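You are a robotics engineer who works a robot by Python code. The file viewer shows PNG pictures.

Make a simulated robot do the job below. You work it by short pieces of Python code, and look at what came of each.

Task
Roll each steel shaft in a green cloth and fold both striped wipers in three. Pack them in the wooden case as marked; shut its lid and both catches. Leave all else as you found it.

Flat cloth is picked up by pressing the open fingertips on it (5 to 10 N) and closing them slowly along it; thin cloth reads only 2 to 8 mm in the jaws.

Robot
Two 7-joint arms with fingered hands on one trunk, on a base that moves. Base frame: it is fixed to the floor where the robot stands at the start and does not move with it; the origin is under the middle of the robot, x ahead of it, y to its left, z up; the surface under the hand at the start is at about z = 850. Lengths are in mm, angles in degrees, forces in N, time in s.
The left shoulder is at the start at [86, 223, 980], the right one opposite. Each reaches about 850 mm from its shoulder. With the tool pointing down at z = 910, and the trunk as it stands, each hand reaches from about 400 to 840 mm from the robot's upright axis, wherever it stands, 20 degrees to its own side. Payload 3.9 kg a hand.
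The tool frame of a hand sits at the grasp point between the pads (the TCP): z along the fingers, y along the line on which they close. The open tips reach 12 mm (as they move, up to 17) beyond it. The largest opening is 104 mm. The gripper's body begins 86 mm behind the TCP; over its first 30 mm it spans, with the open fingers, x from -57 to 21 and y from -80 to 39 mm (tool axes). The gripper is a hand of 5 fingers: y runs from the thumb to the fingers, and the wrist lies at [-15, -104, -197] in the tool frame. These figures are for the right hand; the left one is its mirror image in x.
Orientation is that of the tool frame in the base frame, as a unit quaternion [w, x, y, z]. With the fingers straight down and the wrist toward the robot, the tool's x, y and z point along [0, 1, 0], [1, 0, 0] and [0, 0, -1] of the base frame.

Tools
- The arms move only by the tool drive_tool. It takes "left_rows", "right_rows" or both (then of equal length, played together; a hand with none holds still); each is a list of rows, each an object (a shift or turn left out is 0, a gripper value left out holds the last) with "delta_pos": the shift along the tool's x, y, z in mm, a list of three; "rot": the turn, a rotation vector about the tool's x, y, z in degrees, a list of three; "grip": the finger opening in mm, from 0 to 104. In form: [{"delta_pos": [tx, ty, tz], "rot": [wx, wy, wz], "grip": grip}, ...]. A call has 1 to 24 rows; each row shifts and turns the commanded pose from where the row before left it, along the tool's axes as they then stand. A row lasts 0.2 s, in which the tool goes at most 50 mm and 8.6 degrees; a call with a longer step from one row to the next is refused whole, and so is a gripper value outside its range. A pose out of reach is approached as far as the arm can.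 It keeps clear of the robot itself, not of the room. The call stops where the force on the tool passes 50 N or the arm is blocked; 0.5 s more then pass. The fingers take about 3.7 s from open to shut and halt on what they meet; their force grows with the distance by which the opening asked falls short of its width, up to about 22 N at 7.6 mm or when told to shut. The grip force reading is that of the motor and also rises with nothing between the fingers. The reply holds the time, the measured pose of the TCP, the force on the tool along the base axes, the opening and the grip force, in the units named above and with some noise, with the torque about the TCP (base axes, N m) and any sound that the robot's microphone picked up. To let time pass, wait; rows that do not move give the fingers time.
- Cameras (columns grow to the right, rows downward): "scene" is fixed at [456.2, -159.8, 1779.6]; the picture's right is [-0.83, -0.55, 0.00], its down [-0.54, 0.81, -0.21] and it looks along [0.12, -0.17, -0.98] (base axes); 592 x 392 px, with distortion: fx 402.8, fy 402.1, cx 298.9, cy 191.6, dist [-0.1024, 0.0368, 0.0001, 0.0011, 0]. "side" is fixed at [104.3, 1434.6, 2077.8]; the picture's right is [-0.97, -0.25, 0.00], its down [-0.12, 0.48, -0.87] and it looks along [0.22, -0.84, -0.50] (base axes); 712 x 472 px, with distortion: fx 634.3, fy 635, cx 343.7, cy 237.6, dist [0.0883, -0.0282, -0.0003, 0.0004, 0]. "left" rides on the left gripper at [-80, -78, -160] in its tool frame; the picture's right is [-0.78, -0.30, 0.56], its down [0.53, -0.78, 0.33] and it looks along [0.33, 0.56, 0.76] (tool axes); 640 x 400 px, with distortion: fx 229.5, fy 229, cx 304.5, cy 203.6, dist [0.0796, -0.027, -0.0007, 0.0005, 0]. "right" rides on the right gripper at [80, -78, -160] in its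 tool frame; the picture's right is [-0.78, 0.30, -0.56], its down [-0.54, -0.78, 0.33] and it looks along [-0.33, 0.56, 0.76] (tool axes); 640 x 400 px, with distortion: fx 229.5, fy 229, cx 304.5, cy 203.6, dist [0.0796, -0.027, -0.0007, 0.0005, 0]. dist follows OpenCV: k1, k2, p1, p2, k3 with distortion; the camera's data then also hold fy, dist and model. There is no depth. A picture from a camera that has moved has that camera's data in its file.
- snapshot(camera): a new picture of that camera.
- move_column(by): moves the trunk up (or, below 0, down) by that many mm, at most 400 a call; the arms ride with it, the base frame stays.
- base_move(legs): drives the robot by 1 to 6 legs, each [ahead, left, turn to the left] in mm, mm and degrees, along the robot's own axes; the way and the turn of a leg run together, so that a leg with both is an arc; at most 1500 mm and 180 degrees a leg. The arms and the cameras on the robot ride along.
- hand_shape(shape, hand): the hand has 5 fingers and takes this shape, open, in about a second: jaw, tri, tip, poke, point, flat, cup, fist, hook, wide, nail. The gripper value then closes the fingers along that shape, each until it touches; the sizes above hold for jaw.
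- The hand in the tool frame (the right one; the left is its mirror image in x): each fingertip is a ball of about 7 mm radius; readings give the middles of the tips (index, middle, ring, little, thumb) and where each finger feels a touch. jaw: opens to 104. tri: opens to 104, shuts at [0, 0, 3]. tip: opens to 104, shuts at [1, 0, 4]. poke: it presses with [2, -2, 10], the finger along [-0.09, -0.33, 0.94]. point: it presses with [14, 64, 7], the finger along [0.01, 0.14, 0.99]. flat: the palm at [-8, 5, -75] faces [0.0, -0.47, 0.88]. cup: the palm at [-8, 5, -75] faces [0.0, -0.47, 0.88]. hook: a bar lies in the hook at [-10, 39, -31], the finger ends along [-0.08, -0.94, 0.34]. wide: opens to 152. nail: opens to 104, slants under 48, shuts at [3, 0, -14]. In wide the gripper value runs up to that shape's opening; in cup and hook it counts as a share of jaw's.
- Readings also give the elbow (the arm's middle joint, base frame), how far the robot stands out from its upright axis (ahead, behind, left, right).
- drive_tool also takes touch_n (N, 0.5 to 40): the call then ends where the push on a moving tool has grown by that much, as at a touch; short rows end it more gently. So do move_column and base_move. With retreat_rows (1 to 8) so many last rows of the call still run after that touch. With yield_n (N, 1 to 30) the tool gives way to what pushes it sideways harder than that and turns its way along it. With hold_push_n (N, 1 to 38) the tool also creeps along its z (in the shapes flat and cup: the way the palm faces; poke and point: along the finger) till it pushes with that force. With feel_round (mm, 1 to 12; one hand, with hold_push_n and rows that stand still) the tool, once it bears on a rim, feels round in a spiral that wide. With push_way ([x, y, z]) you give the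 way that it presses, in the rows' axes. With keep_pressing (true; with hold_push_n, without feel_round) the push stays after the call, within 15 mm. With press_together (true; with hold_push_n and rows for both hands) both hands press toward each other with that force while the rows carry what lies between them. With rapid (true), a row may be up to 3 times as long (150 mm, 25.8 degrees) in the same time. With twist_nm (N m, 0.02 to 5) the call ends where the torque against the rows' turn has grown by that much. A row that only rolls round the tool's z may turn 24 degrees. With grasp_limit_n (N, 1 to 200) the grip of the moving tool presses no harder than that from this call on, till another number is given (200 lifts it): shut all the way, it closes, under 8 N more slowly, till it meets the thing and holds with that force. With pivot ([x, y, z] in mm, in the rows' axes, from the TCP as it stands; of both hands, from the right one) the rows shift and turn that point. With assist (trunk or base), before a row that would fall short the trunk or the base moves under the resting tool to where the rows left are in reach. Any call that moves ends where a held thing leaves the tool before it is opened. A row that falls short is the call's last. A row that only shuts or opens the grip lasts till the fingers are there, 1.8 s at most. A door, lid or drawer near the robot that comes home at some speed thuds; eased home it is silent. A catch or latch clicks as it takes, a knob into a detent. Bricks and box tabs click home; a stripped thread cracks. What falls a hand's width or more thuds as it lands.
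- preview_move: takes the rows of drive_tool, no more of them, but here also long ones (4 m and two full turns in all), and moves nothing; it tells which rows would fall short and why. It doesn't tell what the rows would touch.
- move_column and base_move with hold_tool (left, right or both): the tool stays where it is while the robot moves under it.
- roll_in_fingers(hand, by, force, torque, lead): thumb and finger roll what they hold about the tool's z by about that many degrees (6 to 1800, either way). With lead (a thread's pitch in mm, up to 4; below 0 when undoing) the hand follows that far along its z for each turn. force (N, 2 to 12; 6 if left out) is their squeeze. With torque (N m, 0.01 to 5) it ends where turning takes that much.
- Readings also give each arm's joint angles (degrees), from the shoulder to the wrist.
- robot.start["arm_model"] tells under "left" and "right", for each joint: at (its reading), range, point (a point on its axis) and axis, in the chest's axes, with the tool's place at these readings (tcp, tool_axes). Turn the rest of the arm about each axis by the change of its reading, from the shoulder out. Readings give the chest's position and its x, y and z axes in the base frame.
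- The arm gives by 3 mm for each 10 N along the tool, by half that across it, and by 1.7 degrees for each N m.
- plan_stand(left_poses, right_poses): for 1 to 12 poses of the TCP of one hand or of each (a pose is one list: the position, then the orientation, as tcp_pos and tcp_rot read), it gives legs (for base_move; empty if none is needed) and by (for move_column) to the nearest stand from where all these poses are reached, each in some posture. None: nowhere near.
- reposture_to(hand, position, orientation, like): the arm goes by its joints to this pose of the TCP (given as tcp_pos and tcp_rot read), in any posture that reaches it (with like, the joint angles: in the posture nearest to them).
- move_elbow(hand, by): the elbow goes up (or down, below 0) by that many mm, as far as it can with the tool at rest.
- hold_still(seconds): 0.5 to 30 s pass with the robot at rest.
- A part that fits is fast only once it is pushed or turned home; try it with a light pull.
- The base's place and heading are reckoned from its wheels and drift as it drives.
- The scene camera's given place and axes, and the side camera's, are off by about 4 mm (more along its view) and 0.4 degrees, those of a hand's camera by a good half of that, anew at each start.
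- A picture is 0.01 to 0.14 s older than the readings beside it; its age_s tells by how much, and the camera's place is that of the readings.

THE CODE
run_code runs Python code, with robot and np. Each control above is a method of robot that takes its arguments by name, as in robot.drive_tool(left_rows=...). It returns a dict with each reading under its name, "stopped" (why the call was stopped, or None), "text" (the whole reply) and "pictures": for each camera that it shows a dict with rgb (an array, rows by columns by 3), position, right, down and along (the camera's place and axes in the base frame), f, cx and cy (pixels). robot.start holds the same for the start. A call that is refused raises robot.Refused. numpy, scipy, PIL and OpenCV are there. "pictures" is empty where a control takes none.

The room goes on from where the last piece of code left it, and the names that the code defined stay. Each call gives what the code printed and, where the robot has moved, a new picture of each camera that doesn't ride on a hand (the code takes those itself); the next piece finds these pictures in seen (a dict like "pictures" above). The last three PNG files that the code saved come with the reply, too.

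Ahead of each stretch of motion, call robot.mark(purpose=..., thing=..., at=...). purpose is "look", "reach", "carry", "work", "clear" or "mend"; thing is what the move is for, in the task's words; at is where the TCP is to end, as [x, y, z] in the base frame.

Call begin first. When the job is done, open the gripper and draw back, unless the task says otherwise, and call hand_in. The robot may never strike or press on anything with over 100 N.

Request:
begin()

```text
The code runs in /workdir/runs/start0.
time: 0.0
left_tcp_pos: [536.9, 4.4, 1080.2]
left_tcp_rot: [-0.001, 0.707, 0.707, 0.0]
left_contact_force: [0.0, 0.0, 0.0]
left_ft_torque: [0.0, 0.0, 0.0]
left_width: 103.7
left_grip_force: 0.0
left_shape: jaw
left_fingertips: [[-6.1, 58.2, 2.6], [11.0, 59.6, 4.3], [28.2, 60.1, -0.7], [42.5, 56.7, -19.3], [-0.3, -58.7, 1.8]]
left_joint angles: [140.2, 15.3, -81.0, 83.0, -93.3, 98.0, -112.6]
left_elbow: [348.0, 290.0, 1166.0]
right_tcp_pos: [361.6, -382.3, 1100.0]
right_tcp_rot: [-0.001, 0.708, 0.706, -0.001]
right_contact_force: [0.0, 0.0, 0.0]
right_ft_torque: [0.0, 0.0, 0.0]
right_width: 103.7
right_grip_force: 0.1
right_shape: jaw
right_fingertips: [[6.0, 59.1, 2.7], [-10.5, 59.0, 3.8], [-28.2, 58.8, -0.3], [-42.4, 57.5, -19.3], [0.5, -59.0, 1.7]]
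right_joint angles: [150.6, 76.2, -70.3, 108.7, 101.5, -115.4, 35.5]
right_elbow: [150.0, -537.0, 1053.0]
trunk travel left (down, up): [-115.0, 277.0]
robot x, y, heading: [0.8, 0.3, 0.0]
stands out: [610.0, 440.0, 360.0, 610.0]
chest position: [49.5, -1.8, 989.9]
chest axes: [[0.9631, 0.0005, -0.2693], [0.0, 1.0, 0.0018], [0.2693, -0.0017, 0.9631]]
at 0 s; pictures: scene, side
```

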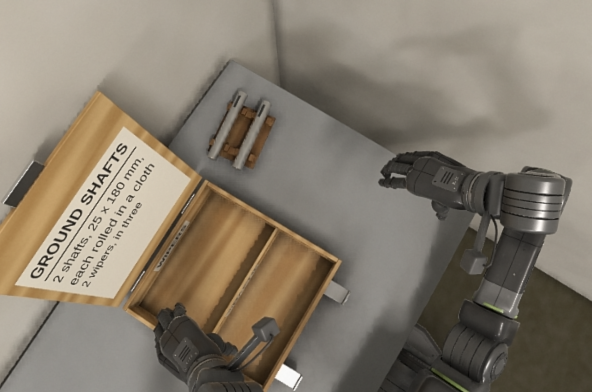

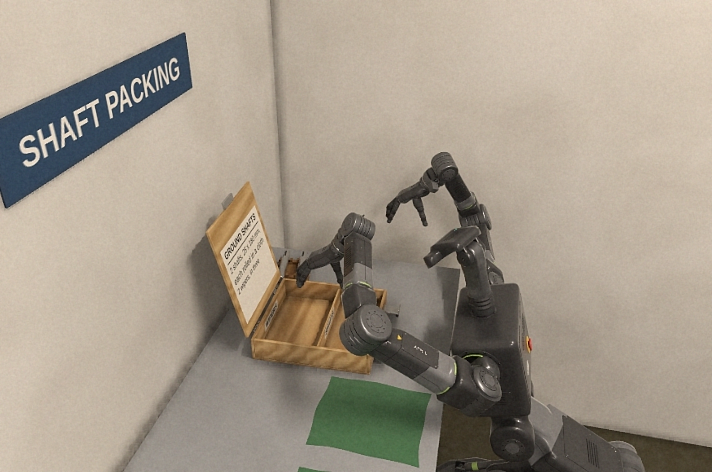

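```python
import numpy as np, cv2, json
from PIL import Image
print(robot.start.keys())
for k,v in robot.start.items():
    if k not in('pictures','text'): print(k,v)
P={}
for c in ['scene','side','left','right']:
    r=robot.snapshot(camera=c)
    p=r['pictures'][c]; P[c]=p
    print(c,{k:v for k,v in p.items() if k!='rgb'})
def save(name,rgb,s=2,box=None):
    im=Image.fromarray(np.asarray(rgb).astype(np.uint8))
    if box: im=im.crop(box)
    im=im.resize((int(im.width*s),int(im.height*s)),Image.LANCZOS); im.save(name)
save('scene.png',P['scene']['rgb'],2.5)
save('left.png',P['left']['rgb'],2)
save('right.png',P['right']['rgb'],2)
```

```text
dict_keys(['stopped', 'text', 'time', 'left_tcp_pos', 'left_tcp_rot', 'left_contact_force', 'left_ft_torque', 'left_width', 'left_grip_force', 'left_shape', 'left_fingertips', 'left_joint angles', 'left_elbow', 'right_tcp_pos', 'right_tcp_rot', 'right_contact_force', 'right_ft_torque', 'right_width', 'right_grip_force', 'right_shape', 'right_fingertips', 'right_joint angles', 'right_elbow', 'trunk travel left (down, up)', 'robot x, y, heading', 'stands out', 'chest position', 'chest axes', 'pictures', 'arm_model'])
stopped None
time 0.0
left_tcp_pos [536.9, 4.4, 1080.2]
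left_tcp_rot [-0.001, 0.707, 0.707, 0.0]
left_contact_force [0.0, 0.0, 0.0]
left_ft_torque [0.0, 0.0, 0.0]
left_width 103.7
left_grip_force 0.0
left_shape jaw
left_fingertips [[-6.1, 58.2, 2.6], [11.0, 59.6, 4.3], [28.2, 60.1, -0.7], [42.5, 56.7, -19.3], [-0.3, -58.7, 1.8]]
left_joint angles [140.2, 15.3, -81.0, 83.0, -93.3, 98.0, -112.6]
left_elbow [348.0, 290.0, 1166.0]
right_tcp_pos [361.6, -382.3, 1100.0]
right_tcp_rot [-0.001, 0.708, 0.706, -0.001]
right_contact_force [0.0, 0.0, 0.0]
right_ft_torque [0.0, 0.0, 0.0]
right_width 103.7
right_grip_force 0.1
right_shape jaw
right_fingertips [[6.0, 59.1, 2.7], [-10.5, 59.0, 3.8], [-28.2, 58.8, -0.3], [-42.4, 57.5, -19.3], [0.5, -59.0, 1.7]]
right_joint angles [150.6, 76.2, -70.3, 108.7, 101.5, -115.4, 35.5]
right_elbow [150.0, -537.0, 1053.0]
trunk travel left (down, up) [-115.0, 277.0]
robot x, y, heading [0.8, 0.3, 0.0]
stands out [610.0, 440.0, 360.0, 610.0]
chest position [49.5, -1.8, 989.9]
chest axes [[0.9631, 0.0005, -0.2693], [0.0, 1.0, 0.0018], [0.2693, -0.0017, 0.9631]]
arm_model {'left': {'at': [140.24, 15.26, -80.99, 83.02, -93.26, 98.03, -112.62], 'range': [[-66.0, 170.0], [-23.0, 147.0], [-147.0, 147.0], [2.0, 144.0], [-164.0, 164.0], [-115.0, 115.0], [-172.0, 172.0]], 'point': [[38.1, 155.3, 0.0], [38.1, 224.8, -0.1], [98.6, 250.7, 72.8], [240.7, 292.3, 249.1], [264.4, 211.5, 300.8], [288.9, 23.7, 380.9], [332.6, 23.6, 347.6]], 'axis': [[-0.0005, -1.0, 0.0017], [-0.77, 0.0015, 0.6381], [-0.6157, -0.2641, -0.7424], [0.7867, -0.1524, -0.5982], [-0.1194, 0.9132, -0.3896], [0.56, 0.386, 0.7331], [-0.7952, 0.0018, 0.6064]], 'slides': [False, False, False, False, False, False, False], 'tcp': [442.7, 8.2, 219.3], 'tool_axes': [[0.0005, 1.0, -0.0023], [0.9628, 0.0002, 0.2701], [0.2701, -0.0024, -0.9628]]}, 'right':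 {'at': [150.61, 76.16, -70.26, 108.71, 101.45, -115.44, 35.47], 'range': [[-66.0, 170.0], [-23.0, 147.0], [-147.0, 147.0], [2.0, 144.0], [-164.0, 164.0], [-115.0, 115.0], [-172.0, 172.0]], 'point': [[37.9, -151.8, 0.5], [37.9, -221.3, 0.6], [49.3, -316.7, 21.3], [79.1, -534.8, 88.8], [92.7, -500.8, 180.6], [114.7, -392.6, 354.0], [158.4, -392.8, 320.6]], 'axis': [[-0.0005, -1.0, 0.0017], [0.8722, -0.0013, -0.4891], [0.1166, -0.9707, 0.2103], [-0.9814, -0.08, 0.1745], [0.1071, 0.5261, 0.8436], [0.351, -0.8139, 0.463], [0.794, -0.0033, -0.6079]], 'slides': [False, False, False, False, False, False, False], 'tcp': [268.3, -378.4, 192.0], 'tool_axes': [[0.0021, 1.0, -0.0027], [0.9633, -0.0013, 0.2683], [0.2683, -0.0032, -0.9633]]}}
scene {'position': array([ 456.2, -159.8, 1779.6]), 'right': array([-0.8334, -0.5527,  0.    ]), 'down': array([-0.5404,  0.8148, -0.2098]), 'along': array([ 0.1159, -0.1748, -0.9778]), 'f': 402.8, 'cx': 298.9, 'cy': 191.6, 'fy': 402.1, 'dist': array([-1.024e-01,  3.680e-02,  1.000e-04,  1.100e-03,  0.000e+00]), 'model': 'radial', 'age_s': 0.045}
side {'position': array([ 104.3, 1434.6, 2077.8]), 'right': array([-0.9679, -0.2513,  0.    ]), 'down': array([-0.125 ,  0.4813, -0.8676]), 'along': array([ 0.2181, -0.8397, -0.4973]), 'f': 634.3, 'cx': 343.7, 'cy': 237.6, 'fy': 635.0, 'dist': array([ 0.0883, -0.0282, -0.0003,  0.0004,  0.    ]), 'model': 'radial', 'age_s': 0.022}
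left {'position': array([ 458.9,  -76.8, 1240.3]), 'right': array([-0.2968, -0.7753, -0.5576]), 'down': array([-0.7769,  0.5356, -0.3311]), 'along': array([ 0.5553,  0.3349, -0.7612]), 'f': 229.5, 'cx': 304.5, 'cy': 203.6, 'fy': 229.0, 'dist': array([ 0.0796, -0.027 , -0.0007,  0.0005,  0.    ]), 'model': 'radial', 'age_s': 0.048}
right {'position': array([ 283.9, -301.8, 1260. ]), 'right': array([ 0.2959, -0.777 ,  0.5556]), 'down': array([-0.7789, -0.533 , -0.3305]), 'along': array([ 0.553 , -0.335 , -0.7629]), 'f': 229.5, 'cx': 304.5, 'cy': 203.6, 'fy': 229.0, 'dist': array([ 0.0796, -0.027 , -0.0007,  0.0005,  0.    ]), 'model': 'radial', 'age_s': 0.046}
at 0 s; pictures: scene.png, left.png, right.png
```

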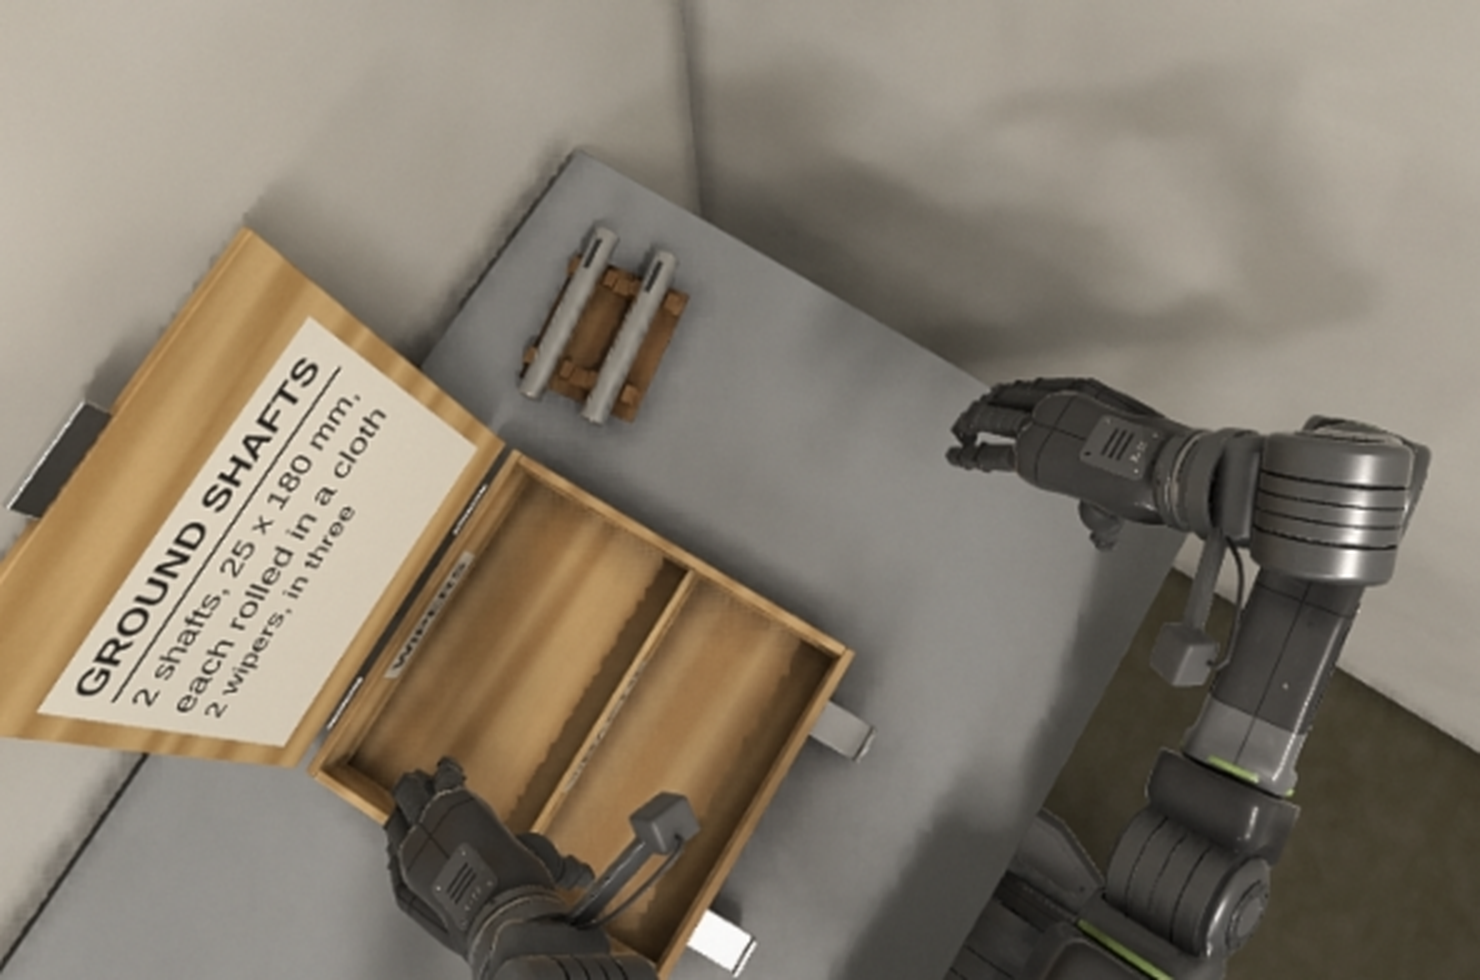

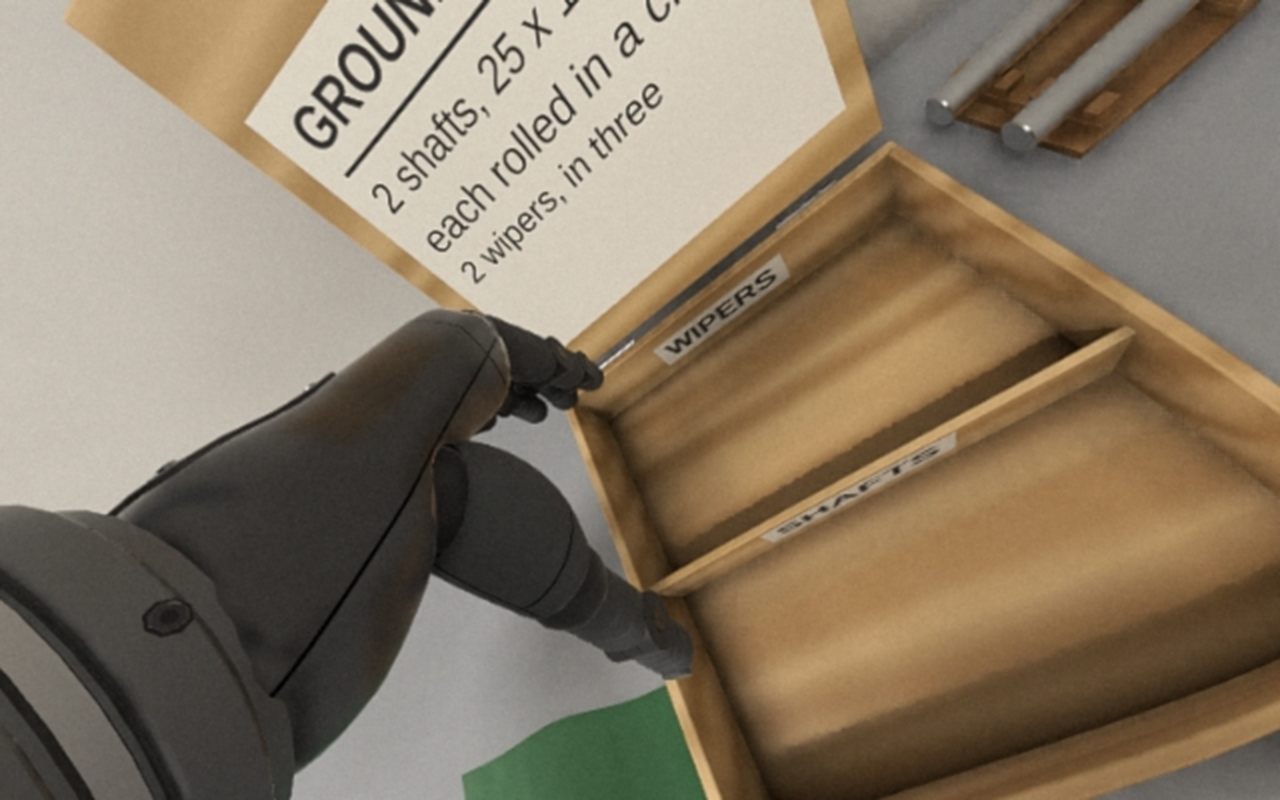

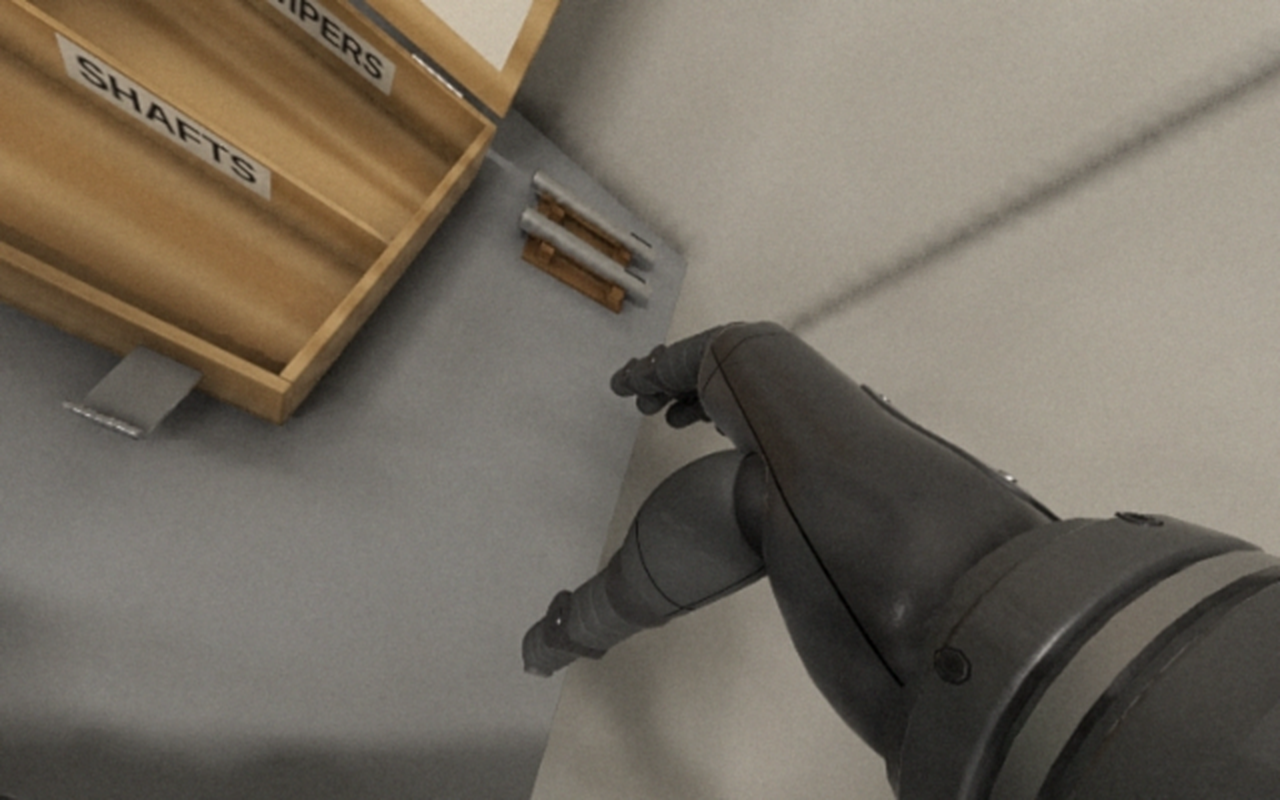

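```python
from scipy.spatial.transform import Rotation as Rot
def K(p): return np.array([[p['f'],0,p['cx']],[0,p.get('fy',p['f']),p['cy']],[0,0,1.]])
def camR(p): return np.array([p['right'],p['down'],p['along']],float)
def proj(p,X):
    X=np.atleast_2d(np.array(X,float)); c=(X-p['position'])@camR(p).T
    x=c[:,0]/c[:,2]; y=c[:,1]/c[:,2]; k1,k2,p1,p2,k3=p['dist']; r2=x*x+y*y
    rad=1+k1*r2+k2*r2*r2+k3*r2**3
    u=x*rad+2*p1*x*y+p2*(r2+2*x*x); v=y*rad+p1*(r2+2*y*y)+2*p2*x*y
    out=np.stack([p['f']*u+p['cx'],p['fy']*v+p['cy']],1)
    out[(c[:,2]<=0)|(r2>3.2)]=-1e4
    return out
def ray(p,uv):
    n=cv2.undistortPointsIter(np.array([[uv]],float),K(p),np.array(p['dist'],float),None,None,(3,100,1e-9))[0,0]
    d=camR(p).T@np.array([n[0],n[1],1]); return d/np.linalg.norm(d)
def onz(p,uv,z):
    d=ray(p,uv); return np.array(p['position'])+d*(z-p['position'][2])/d[2]
def tri(*obs):
    A=np.zeros((3,3)); b=np.zeros(3)
    for p,uv in obs:
        d=ray(p,uv); M=np.eye(3)-np.outer(d,d); A+=M; b+=M@p['position']
    X=np.linalg.solve(A,b)
    res=[np.linalg.norm(np.cross(X-p['position'],ray(p,uv))) for p,uv in obs]
    return X.round(1),np.round(res,1)
def ortho(p,z,x0,x1,y0,y1,s=1.0,grid=50,name=None):
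    # picture: up=+x, left=+y
    xs=np.arange(x1,x0,-1/s); ys=np.arange(y1,y0,-1/s)
    Y,X=np.meshgrid(ys,xs); pts=np.stack([X.ravel(),Y.ravel(),np.full(X.size,z)],1)
    uv=proj(p,pts).astype(np.float32)
    im=cv2.remap(np.asarray(p['rgb']).astype(np.uint8),uv[:,0].reshape(X.shape),uv[:,1].reshape(X.shape),cv2.INTER_CUBIC)
    im=np.ascontiguousarray(im)
    if grid:
        ov=im.copy()
        for x in np.arange(np.ceil(x0/grid)*grid,x1,grid):
            r=int((x1-x)*s); cv2.line(ov,(0,r),(im.shape[1],r),(255,255,0),1)
        for y in np.arange(np.ceil(y0/grid)*grid,y1,grid):
            c=int((y1-y)*s); cv2.line(ov,(c,0),(c,im.shape[0]),(255,255,0),1)
        im=cv2.addWeighted(ov,0.3,im,0.7,0)
        for x in np.arange(np.ceil(x0/grid)*grid,x1,grid):
            r=int((x1-x)*s); cv2.putText(im,str(int(x)),(2,r-2),0,0.4,(255,60,60),1)
        for y in np.arange(np.ceil(y0/grid)*grid,y1,grid):
            c=int((y1-y)*s); cv2.putText(im,str(int(y)),(c+2,12),0,0.4,(255,60,60),1)
    if name: Image.fromarray(im).save(name)
    return im
P0=dict(P)
save('side.png',P['side']['rgb'],3,(100,150,560,472))
ortho(P['side'],850,100,1000,-700,900,0.9,100,'o_side.png')
ortho(P['scene'],850,100,1000,-800,400,1.1,50,'o_scene.png');
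```

```text
at 0 s; pictures: side.png, o_side.png, o_scene.png
```

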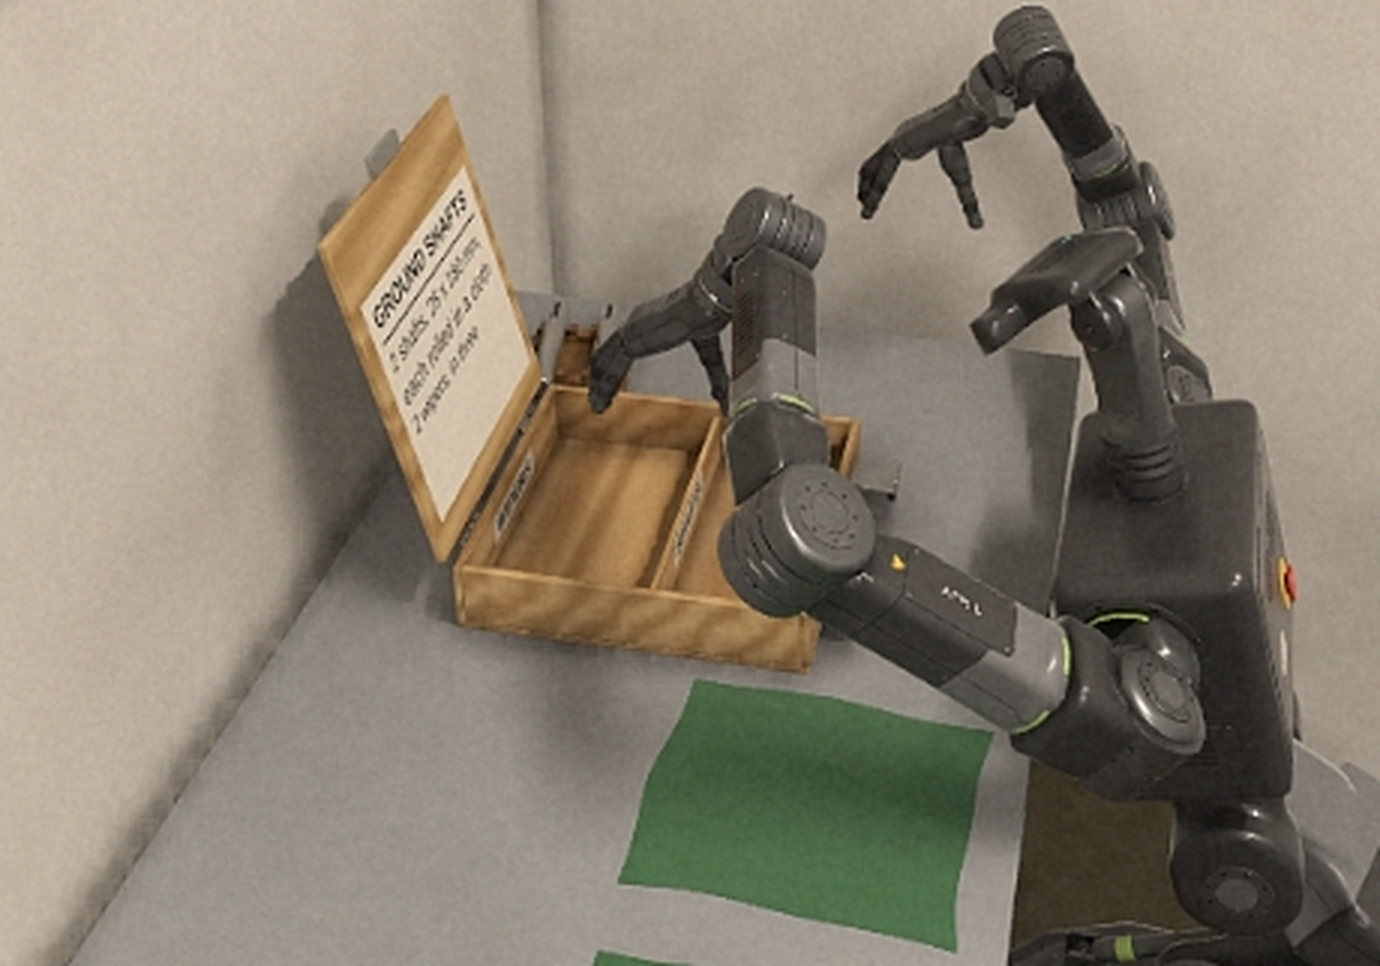

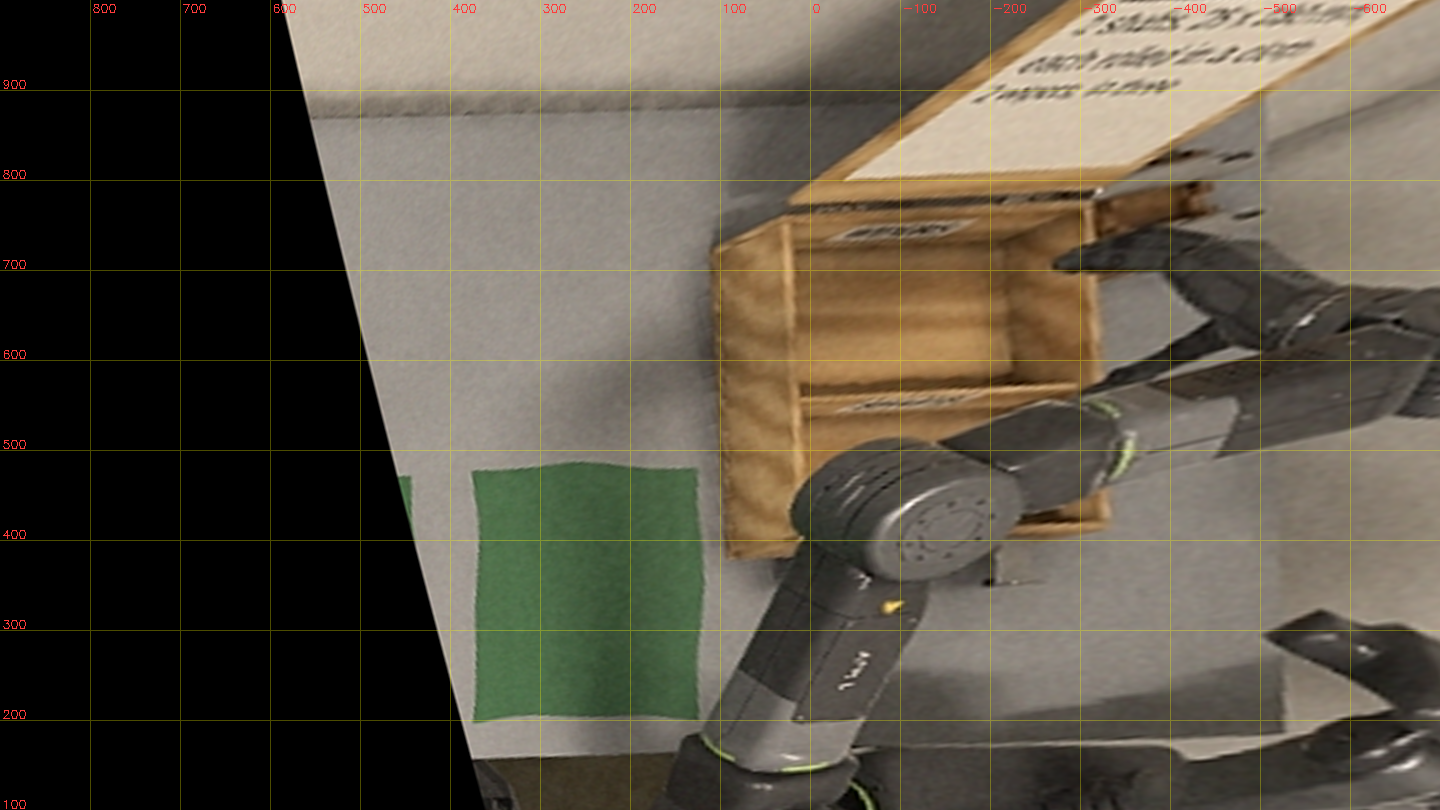

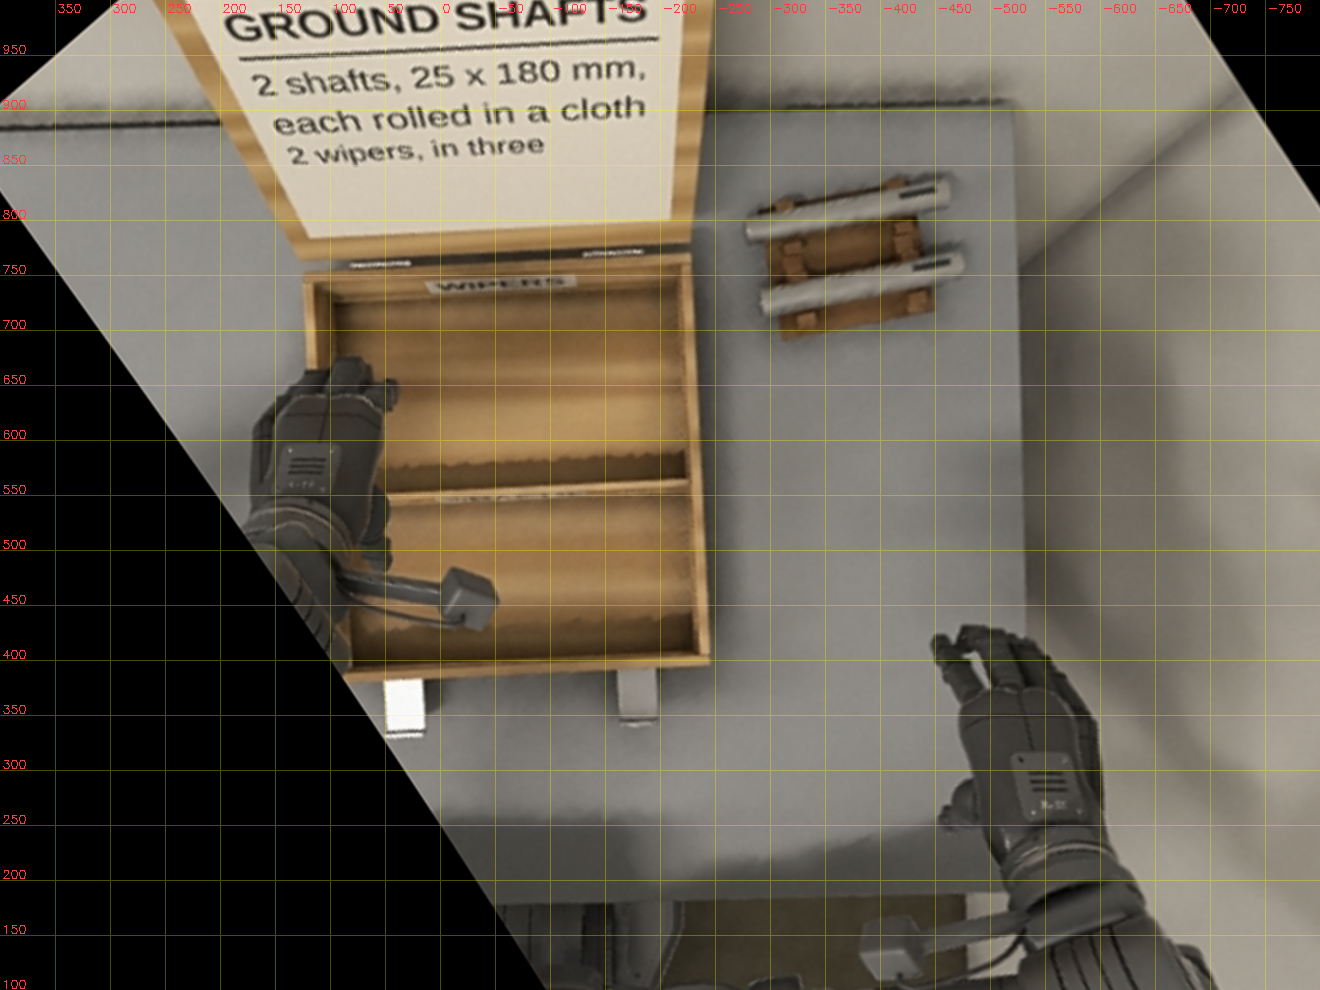

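```python
def zoom(name,p,box,s=6,step=10):
    im=Image.fromarray(np.asarray(p['rgb']).astype(np.uint8)).crop(box)
    im=np.array(im.resize((im.width*s,im.height*s),Image.BICUBIC))
    ov=im.copy()
    for u in range(int(np.ceil(box[0]/step)*step),box[2],step):
        c=int((u-box[0]+.5)*s); cv2.line(ov,(c,0),(c,im.shape[0]),(0,255,255),1)
    for v in range(int(np.ceil(box[1]/step)*step),box[3],step):
        c=int((v-box[1]+.5)*s); cv2.line(ov,(0,c),(im.shape[1],c),(0,255,255),1)
    im=cv2.addWeighted(ov,.2,im,.8,0)
    for u in range(int(np.ceil(box[0]/step)*step),box[2],step):
        c=int((u-box[0]+.5)*s); cv2.putText(im,str(u),(c+1,10),0,.35,(255,0,0),1)
    for v in range(int(np.ceil(box[1]/step)*step),box[3],step):
        c=int((v-box[1]+.5)*s); cv2.putText(im,str(v),(0,c-1),0,.35,(255,0,0),1)
    if name: Image.fromarray(im).save(name)
    return im
def avg(cam,n=6):
    ims=[]
    for i in range(n):
        p=robot.snapshot(camera=cam)['pictures'][cam]; ims.append(np.asarray(p['rgb']).astype(float))
    p=dict(p); p['rgb']=np.mean(ims,0).round().astype(np.uint8); return p
for c in ['scene','side','left','right']: P0[c]=avg(c,4)
zoom('a.png',P0['scene'],(190,80,290,190),9)
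zoom('b.png',P0['left'],(430,0,640,100),6)
zoom('c.png',P0['right'],(235,50,355,170),8);
print(robot.snapshot(camera='scene')['time'] if 'time' in robot.snapshot(camera='scene') else '')
```

```text
at 0 s; pictures: a.png, b.png, c.png
```

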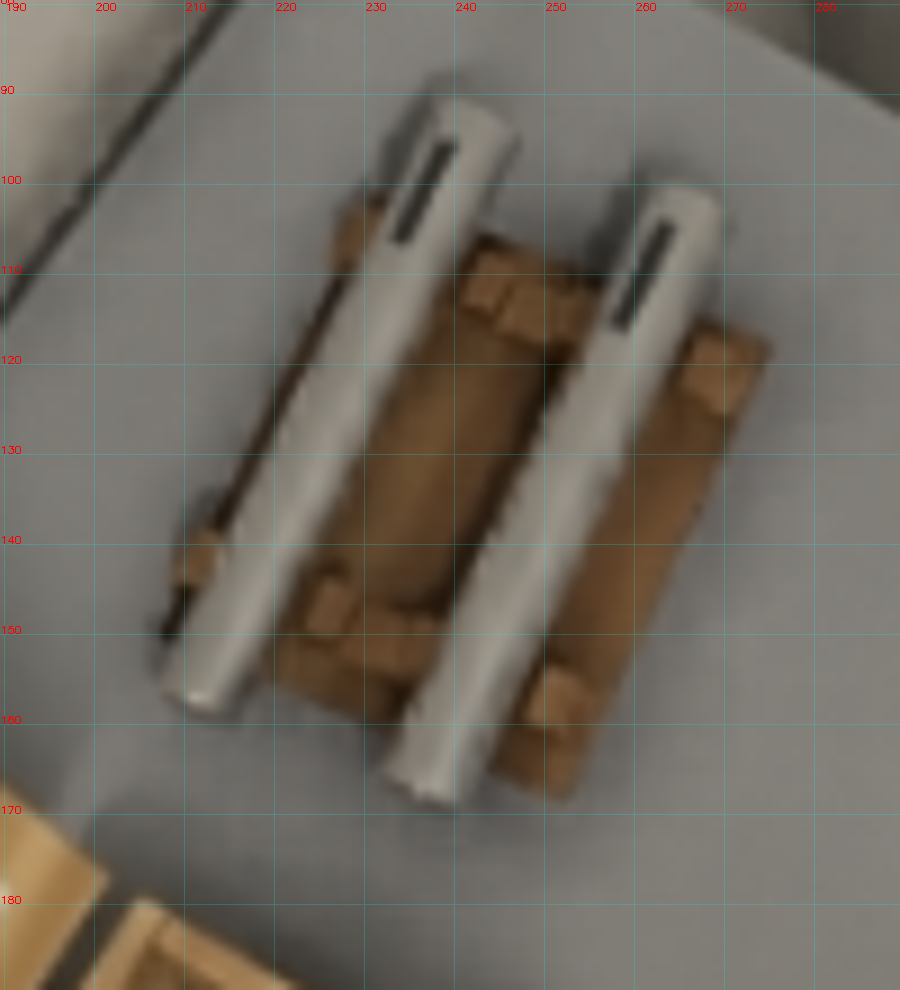

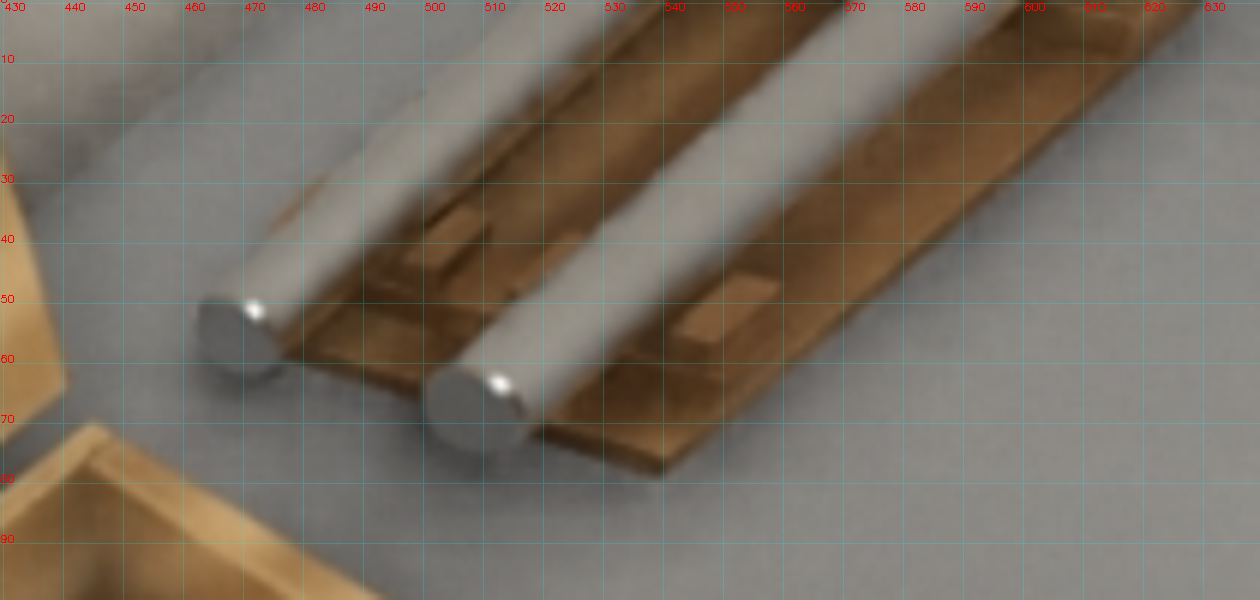

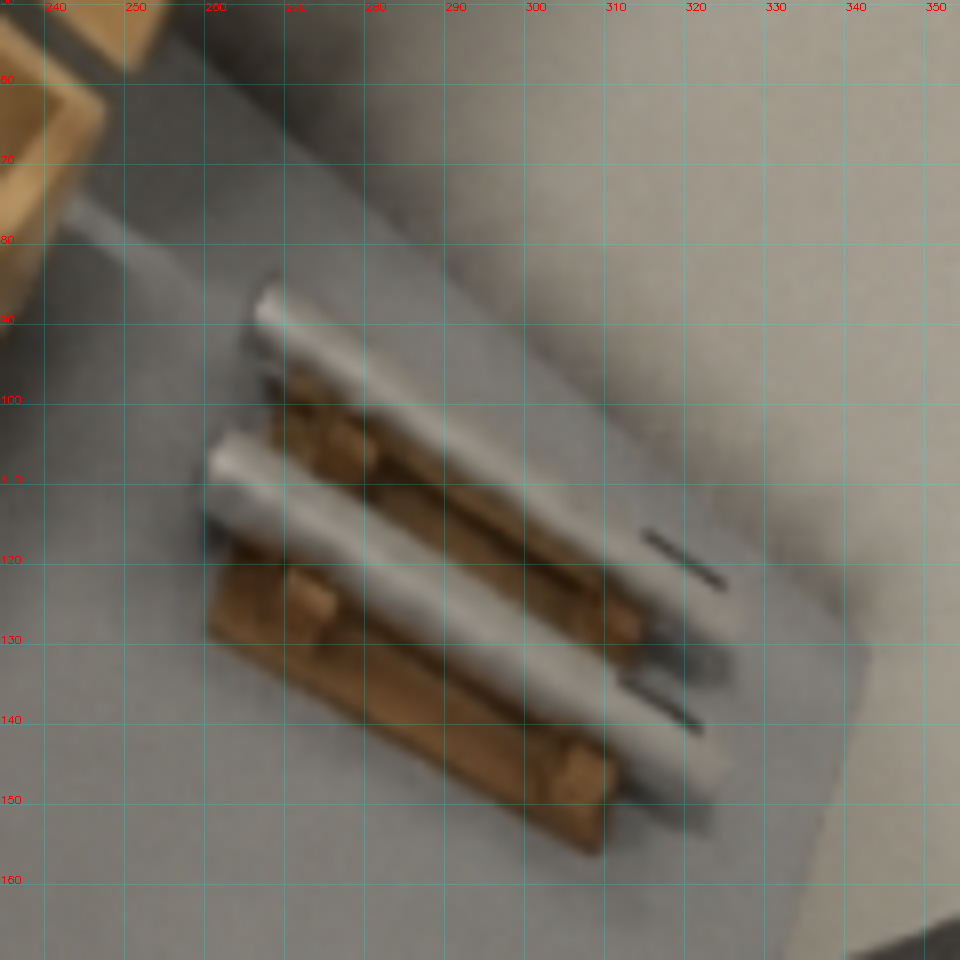

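```python
S,L,Rr,SD=P0['scene'],P0['left'],P0['right'],P0['side']
print('far shaft left end',tri((S,(211,157)),(L,(469,55.5)),(Rr,(267,89.5))))
print('near shaft left end',tri((S,(237,167)),(L,(508.5,67.5)),(Rr,(261.5,109))))
print(' hand only',tri((L,(469,55.5)),(Rr,(267,89.5))),tri((L,(508.5,67.5)),(Rr,(261.5,109))))
print('key far',tri((S,(239.5,95.5)),(Rr,(325,123))),tri((S,(234,106.5)),(Rr,(315,116.3))))
print('key near',tri((S,(263.5,104.5)),(Rr,(322,141))),tri((S,(258.3,116)),(Rr,(312,134.3))))
print('rack corner',tri((S,(252,168)),(L,(540,76)),(Rr,(260.5,128))))
print('case back right top',tri((S,(205,179.3)),(L,(445,70)),(Rr,(247.5,63))))
print('table corner',tri((S,(232,59.5)),(Rr,(343,130))))
zoom('a.png',P0['scene'],(260,240,380,392),7)
zoom('b.png',P0['right'],(10,140,170,240),8)
zoom('c.png',P0['side'],(190,170,420,390),5);
```

```text
far shaft left end (array([ 779.4, -276.4,  877.1]), array([1.8, 2.9, 3.6]))
near shaft left end (array([ 715.3, -290.2,  876.5]), array([0.7, 2.4, 3. ]))
 hand only (array([ 773.6, -275.2,  881.4]), array([2.6, 2.6])) (array([ 713.6, -289.6,  877.9]), array([2.7, 2.7]))
key far (array([ 812. , -437.4,  888.2]), array([0.2, 0.2])) (array([ 806.4, -405.9,  887.7]), array([1.3, 1.3]))
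key near (array([ 751. , -450.3,  885.5]), array([0.6, 0.6])) (array([ 743.8, -418.2,  887.5]), array([0.9, 0.9]))
rack corner (array([ 688.7, -311.5,  854.8]), array([2.1, 3.3, 4.1]))
case back right top (array([ 744. , -221.5,  922.8]), array([1.5, 2.6, 3.5]))
table corner (array([ 904.1, -519.3,  847.8]), array([2.7, 2.7]))
at 0 s; pictures: a.png, b.png, c.png
```

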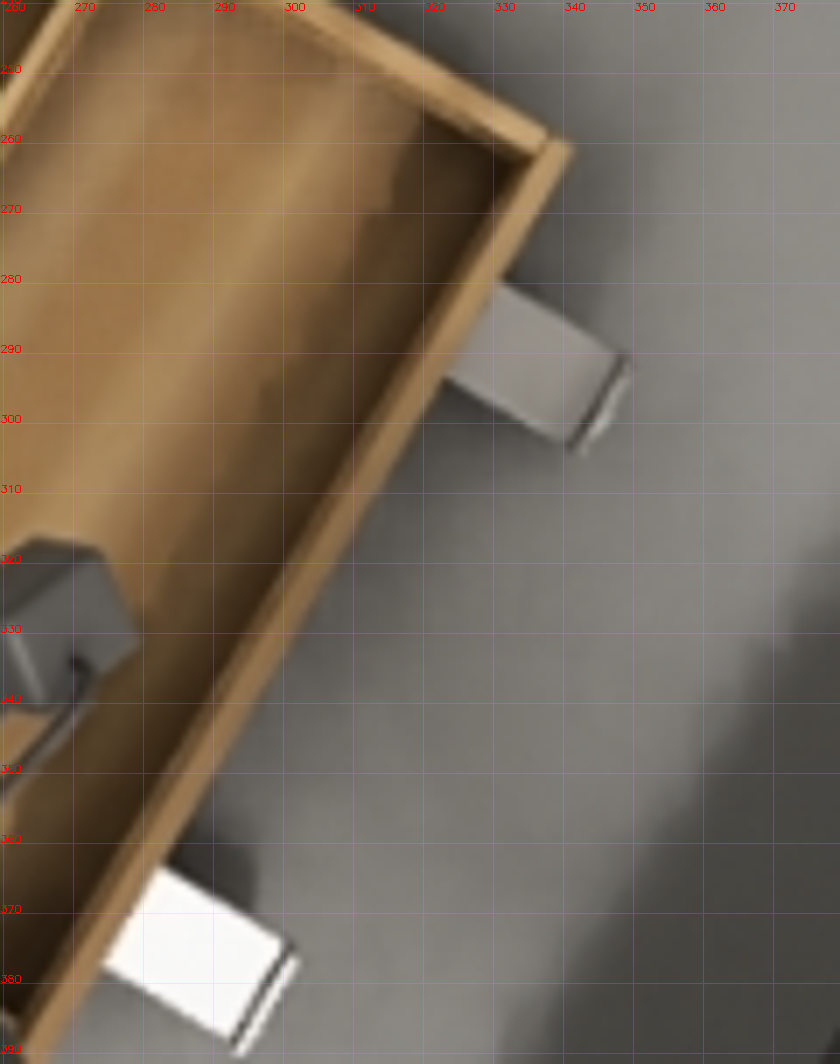

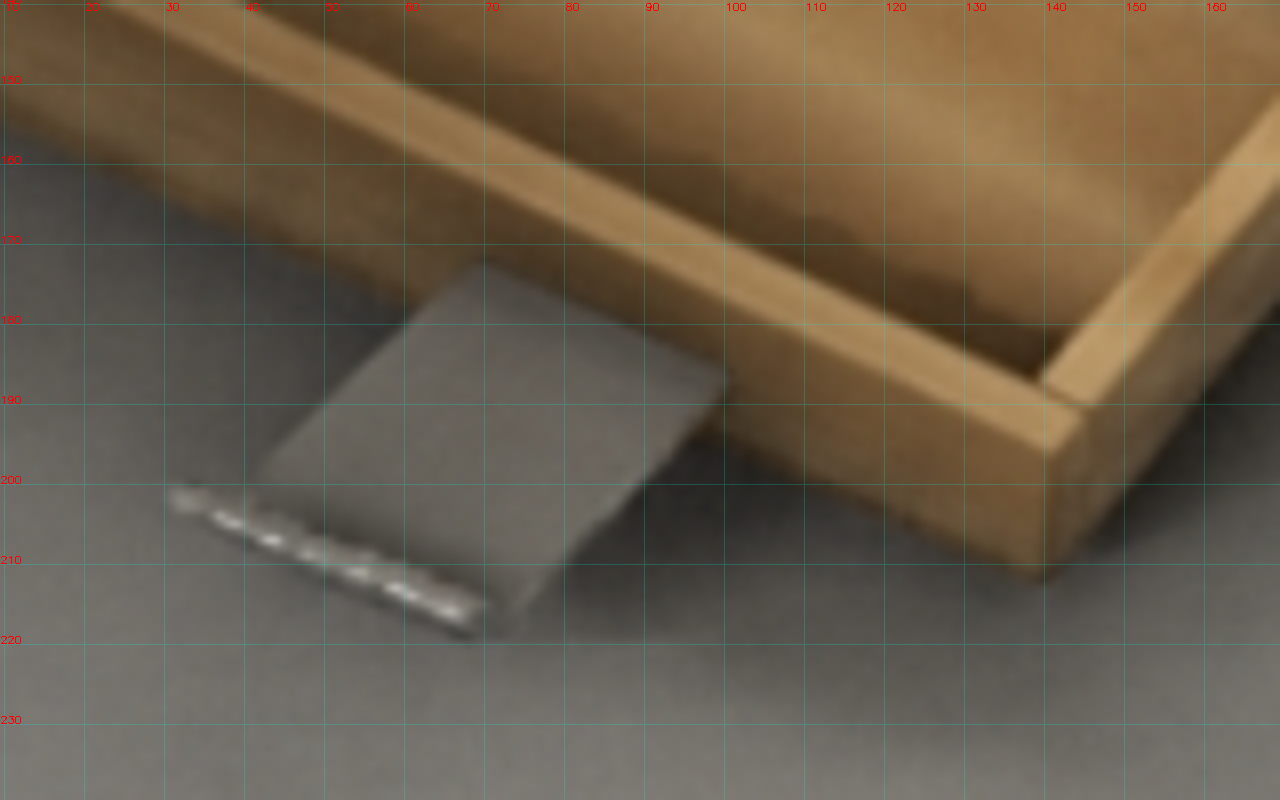

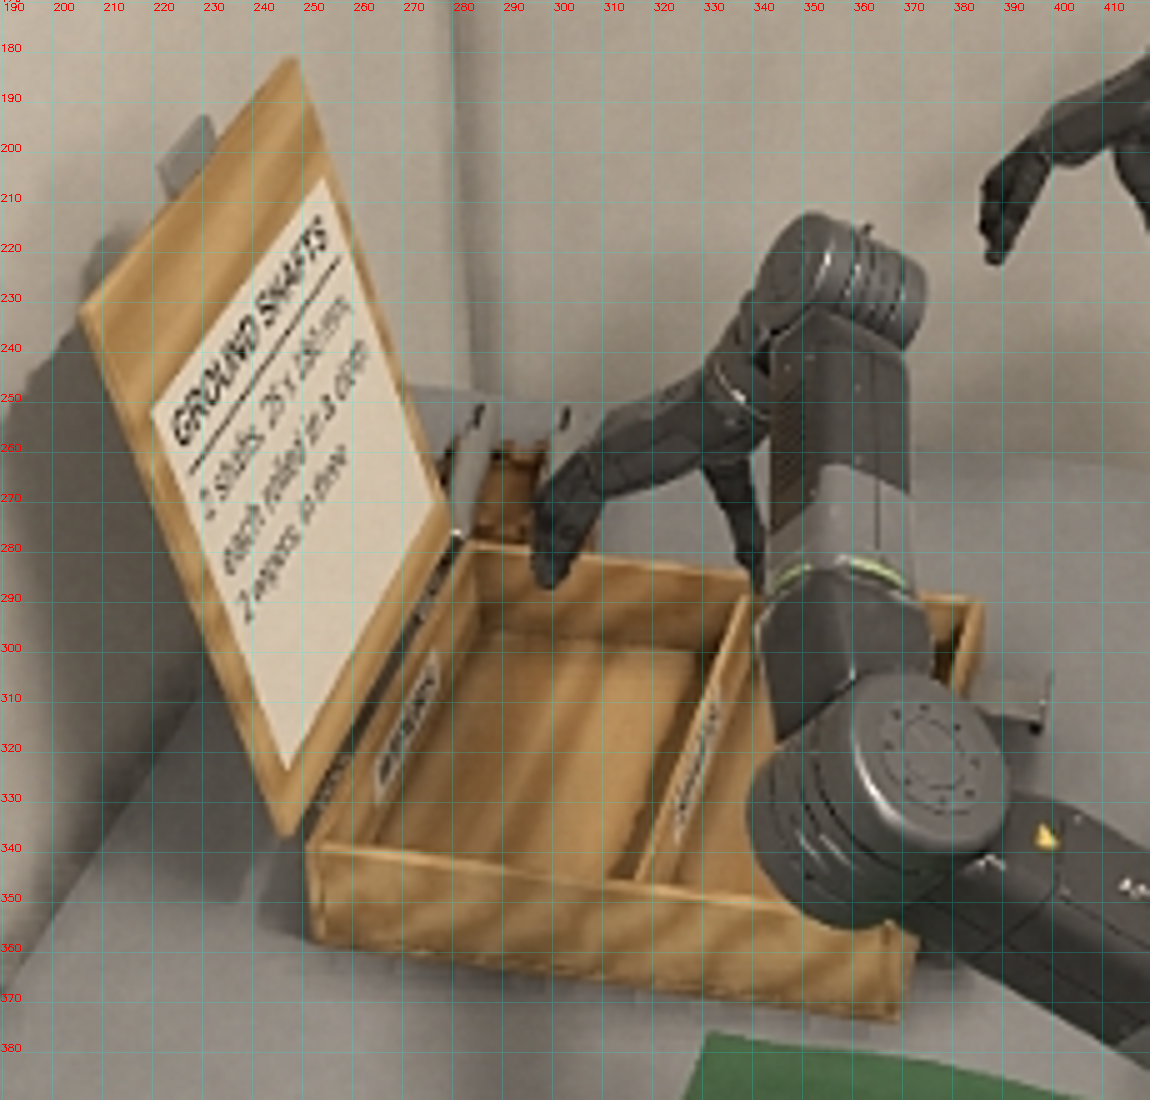

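```python
print('front right top',tri((S,(341.5,260.5)),(Rr,(140.5,195.7)),(SD,(386.5,290))))
print('back right top',tri((S,(205,179.3)),(L,(445,70)),(Rr,(247.5,63)),(SD,(283,278))))
print('back left top',tri((S,(123,308.5)),(SD,(250.5,338.5))))
print('front right bottom',onz(Rr,(140,212),850))
print('front left bottom',onz(SD,(369,374),850),'back left bottom',onz(SD,(252,358),850))
print('lid right top',tri((S,(98.5,91.5)),(SD,(247.5,181))))
print('lid left top',tri((L,(33,11)),(SD,(205.5,232))))
print('tab',tri((S,(34,160.5)),(SD,(230.5,192.5))),tri((S,(2.5,203)),(SD,(221,203))))
print('catch R root r',tri((S,(331,279.5)),(Rr,(100.5,186.5))),'root l',tri((S,(323,293)),(Rr,(69.5,172.3))))
print('catch R hook top r',tri((S,(349.5,292.5)),(Rr,(68,218)),(SD,(399.5,304))),'l',tri((S,(342.5,304.5)),(Rr,(31,202))))
print('catch R hook base r',tri((S,(348,290)),(Rr,(75,216))))
print('divider top right',tri((S,(277,228)),(L,(566,166)),(SD,(338,288.5))))
for k in [(330,375.7),(431,394),(419,466),(306,444),(299,467)]: print('cloth',onz(SD,k,851).round())
def q2R(q): return Rot.from_quat([q[1],q[2],q[3],q[0]]).as_matrix()
def R2q(R):
    x,y,z,w=Rot.from_matrix(R).as_quat(); return [w,x,y,z]
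R0=np.array([[0,1,0],[1,0,0],[0,0,-1.]]).T
def Rz(a): return Rot.from_euler('z',a,degrees=True).as_matrix()
def Ry(a): return Rot.from_euler('y',a,degrees=True).as_matrix()
def Rx(a): return Rot.from_euler('x',a,degrees=True).as_matrix()
def ori(yaw=0,pitch=0,roll=0):
    # pitch>0: fingers tilt forward (away from the robot); roll about base x
    return Rz(yaw)@Ry(-pitch)@Rx(roll)@R0
for pit in (0,15,25):
  for pos in ([733,-378,880],[796,-364,880]):
    print(pit,pos,robot.plan_stand(right_poses=[pos+R2q(ori(12,pit))]))
```

```text
front right top (array([ 397.9, -237. ,  914.2]), array([3.4, 2.5, 2. ]))
back right top (array([ 745.2, -221.3,  918.2]), array([1.9, 5.2, 2.7, 5.7]))
back left top (array([728.2, 103.4, 915.5]), array([1.1, 1.1]))
front right bottom [ 396.68042313 -236.11792397  850.        ]
front left bottom [379.23019799  92.14770544 850.        ] back left bottom [724.2938851  110.89561141 850.        ]
lid right top (array([ 840.2, -216.4, 1257.3]), array([1.7, 1.7]))
lid left top (array([ 821.8,  114.1, 1265.9]), array([6.3, 6.3]))
tab (array([ 837.6,  -87.3, 1278.1]), array([0.7, 0.7])) (array([ 836. ,  -18.2, 1277.9]), array([0.4, 0.4]))
catch R root r (array([ 394. , -192.6,  891. ]), array([2.6, 2.6])) root l (array([ 392.8, -159.2,  889.8]), array([2.4, 2.4]))
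catch R hook top r (array([ 345.4, -193.6,  897.1]), array([2.8, 2.6, 1. ])) l (array([ 344.7, -161.6,  898. ]), array([3.2, 3.2]))
catch R hook base r (array([ 351. , -194.9,  885.5]), array([1.8, 1.8]))
divider top right (array([ 553.3, -224.3,  901.8]), array([2.7, 3.9, 1.3]))
cloth [484. 128. 851.]
cloth [200. 127. 851.]
cloth [196. 372. 851.]
cloth [475. 377. 851.]
cloth [470. 447. 851.]
0 [733, -378, 880] {'stopped': None, 'text': 'legs: [[75.0, 0.0, 0.0], [0.0, 0.0, 15.0]]\nby: 100.0', 'legs': [[75.0, 0.0, 0.0], [0.0, 0.0, 15.0]], 'by': 100.0, 'pictures': {}}
0 [796, -364, 880] {'stopped': None, 'text': 'legs: [[75.0, -150.0, 0.0], [0.0, 0.0, 15.0]]\nby: 100.0', 'legs': [[75.0, -150.0, 0.0], [0.0, 0.0, 15.0]], 'by': 100.0, 'pictures': {}}
15 [733, -378, 880] {'stopped': None, 'text': 'legs: [[0.0, 0.0, 15.0]]\nby: 0.0', 'legs': [[0.0, 0.0, 15.0]], 'by': 0.0, 'pictures': {}}
15 [796, -364, 880] {'stopped': None, 'text': 'legs: [[75.0, -75.0, 0.0], [0.0, 0.0, 15.0]]\nby: 100.0', 'legs': [[75.0, -75.0, 0.0], [0.0, 0.0, 15.0]], 'by': 100.0, 'pictures': {}}
25 [733, -378, 880] {'stopped': None, 'text': 'legs: []\nby: -100.0', 'legs': [], 'by': -100.0, 'pictures': {}}
25 [796, -364, 880] {'stopped': None, 'text': 'legs: [[0.0, -75.0, 0.0], [0.0, 0.0, 15.0]]\nby: 0.0', 'legs': [[0.0, -75.0, 0.0], [0.0, 0.0, 15.0]], 'by': 0.0, 'pictures': {}}
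at 0 s; pictures: scene, side
```

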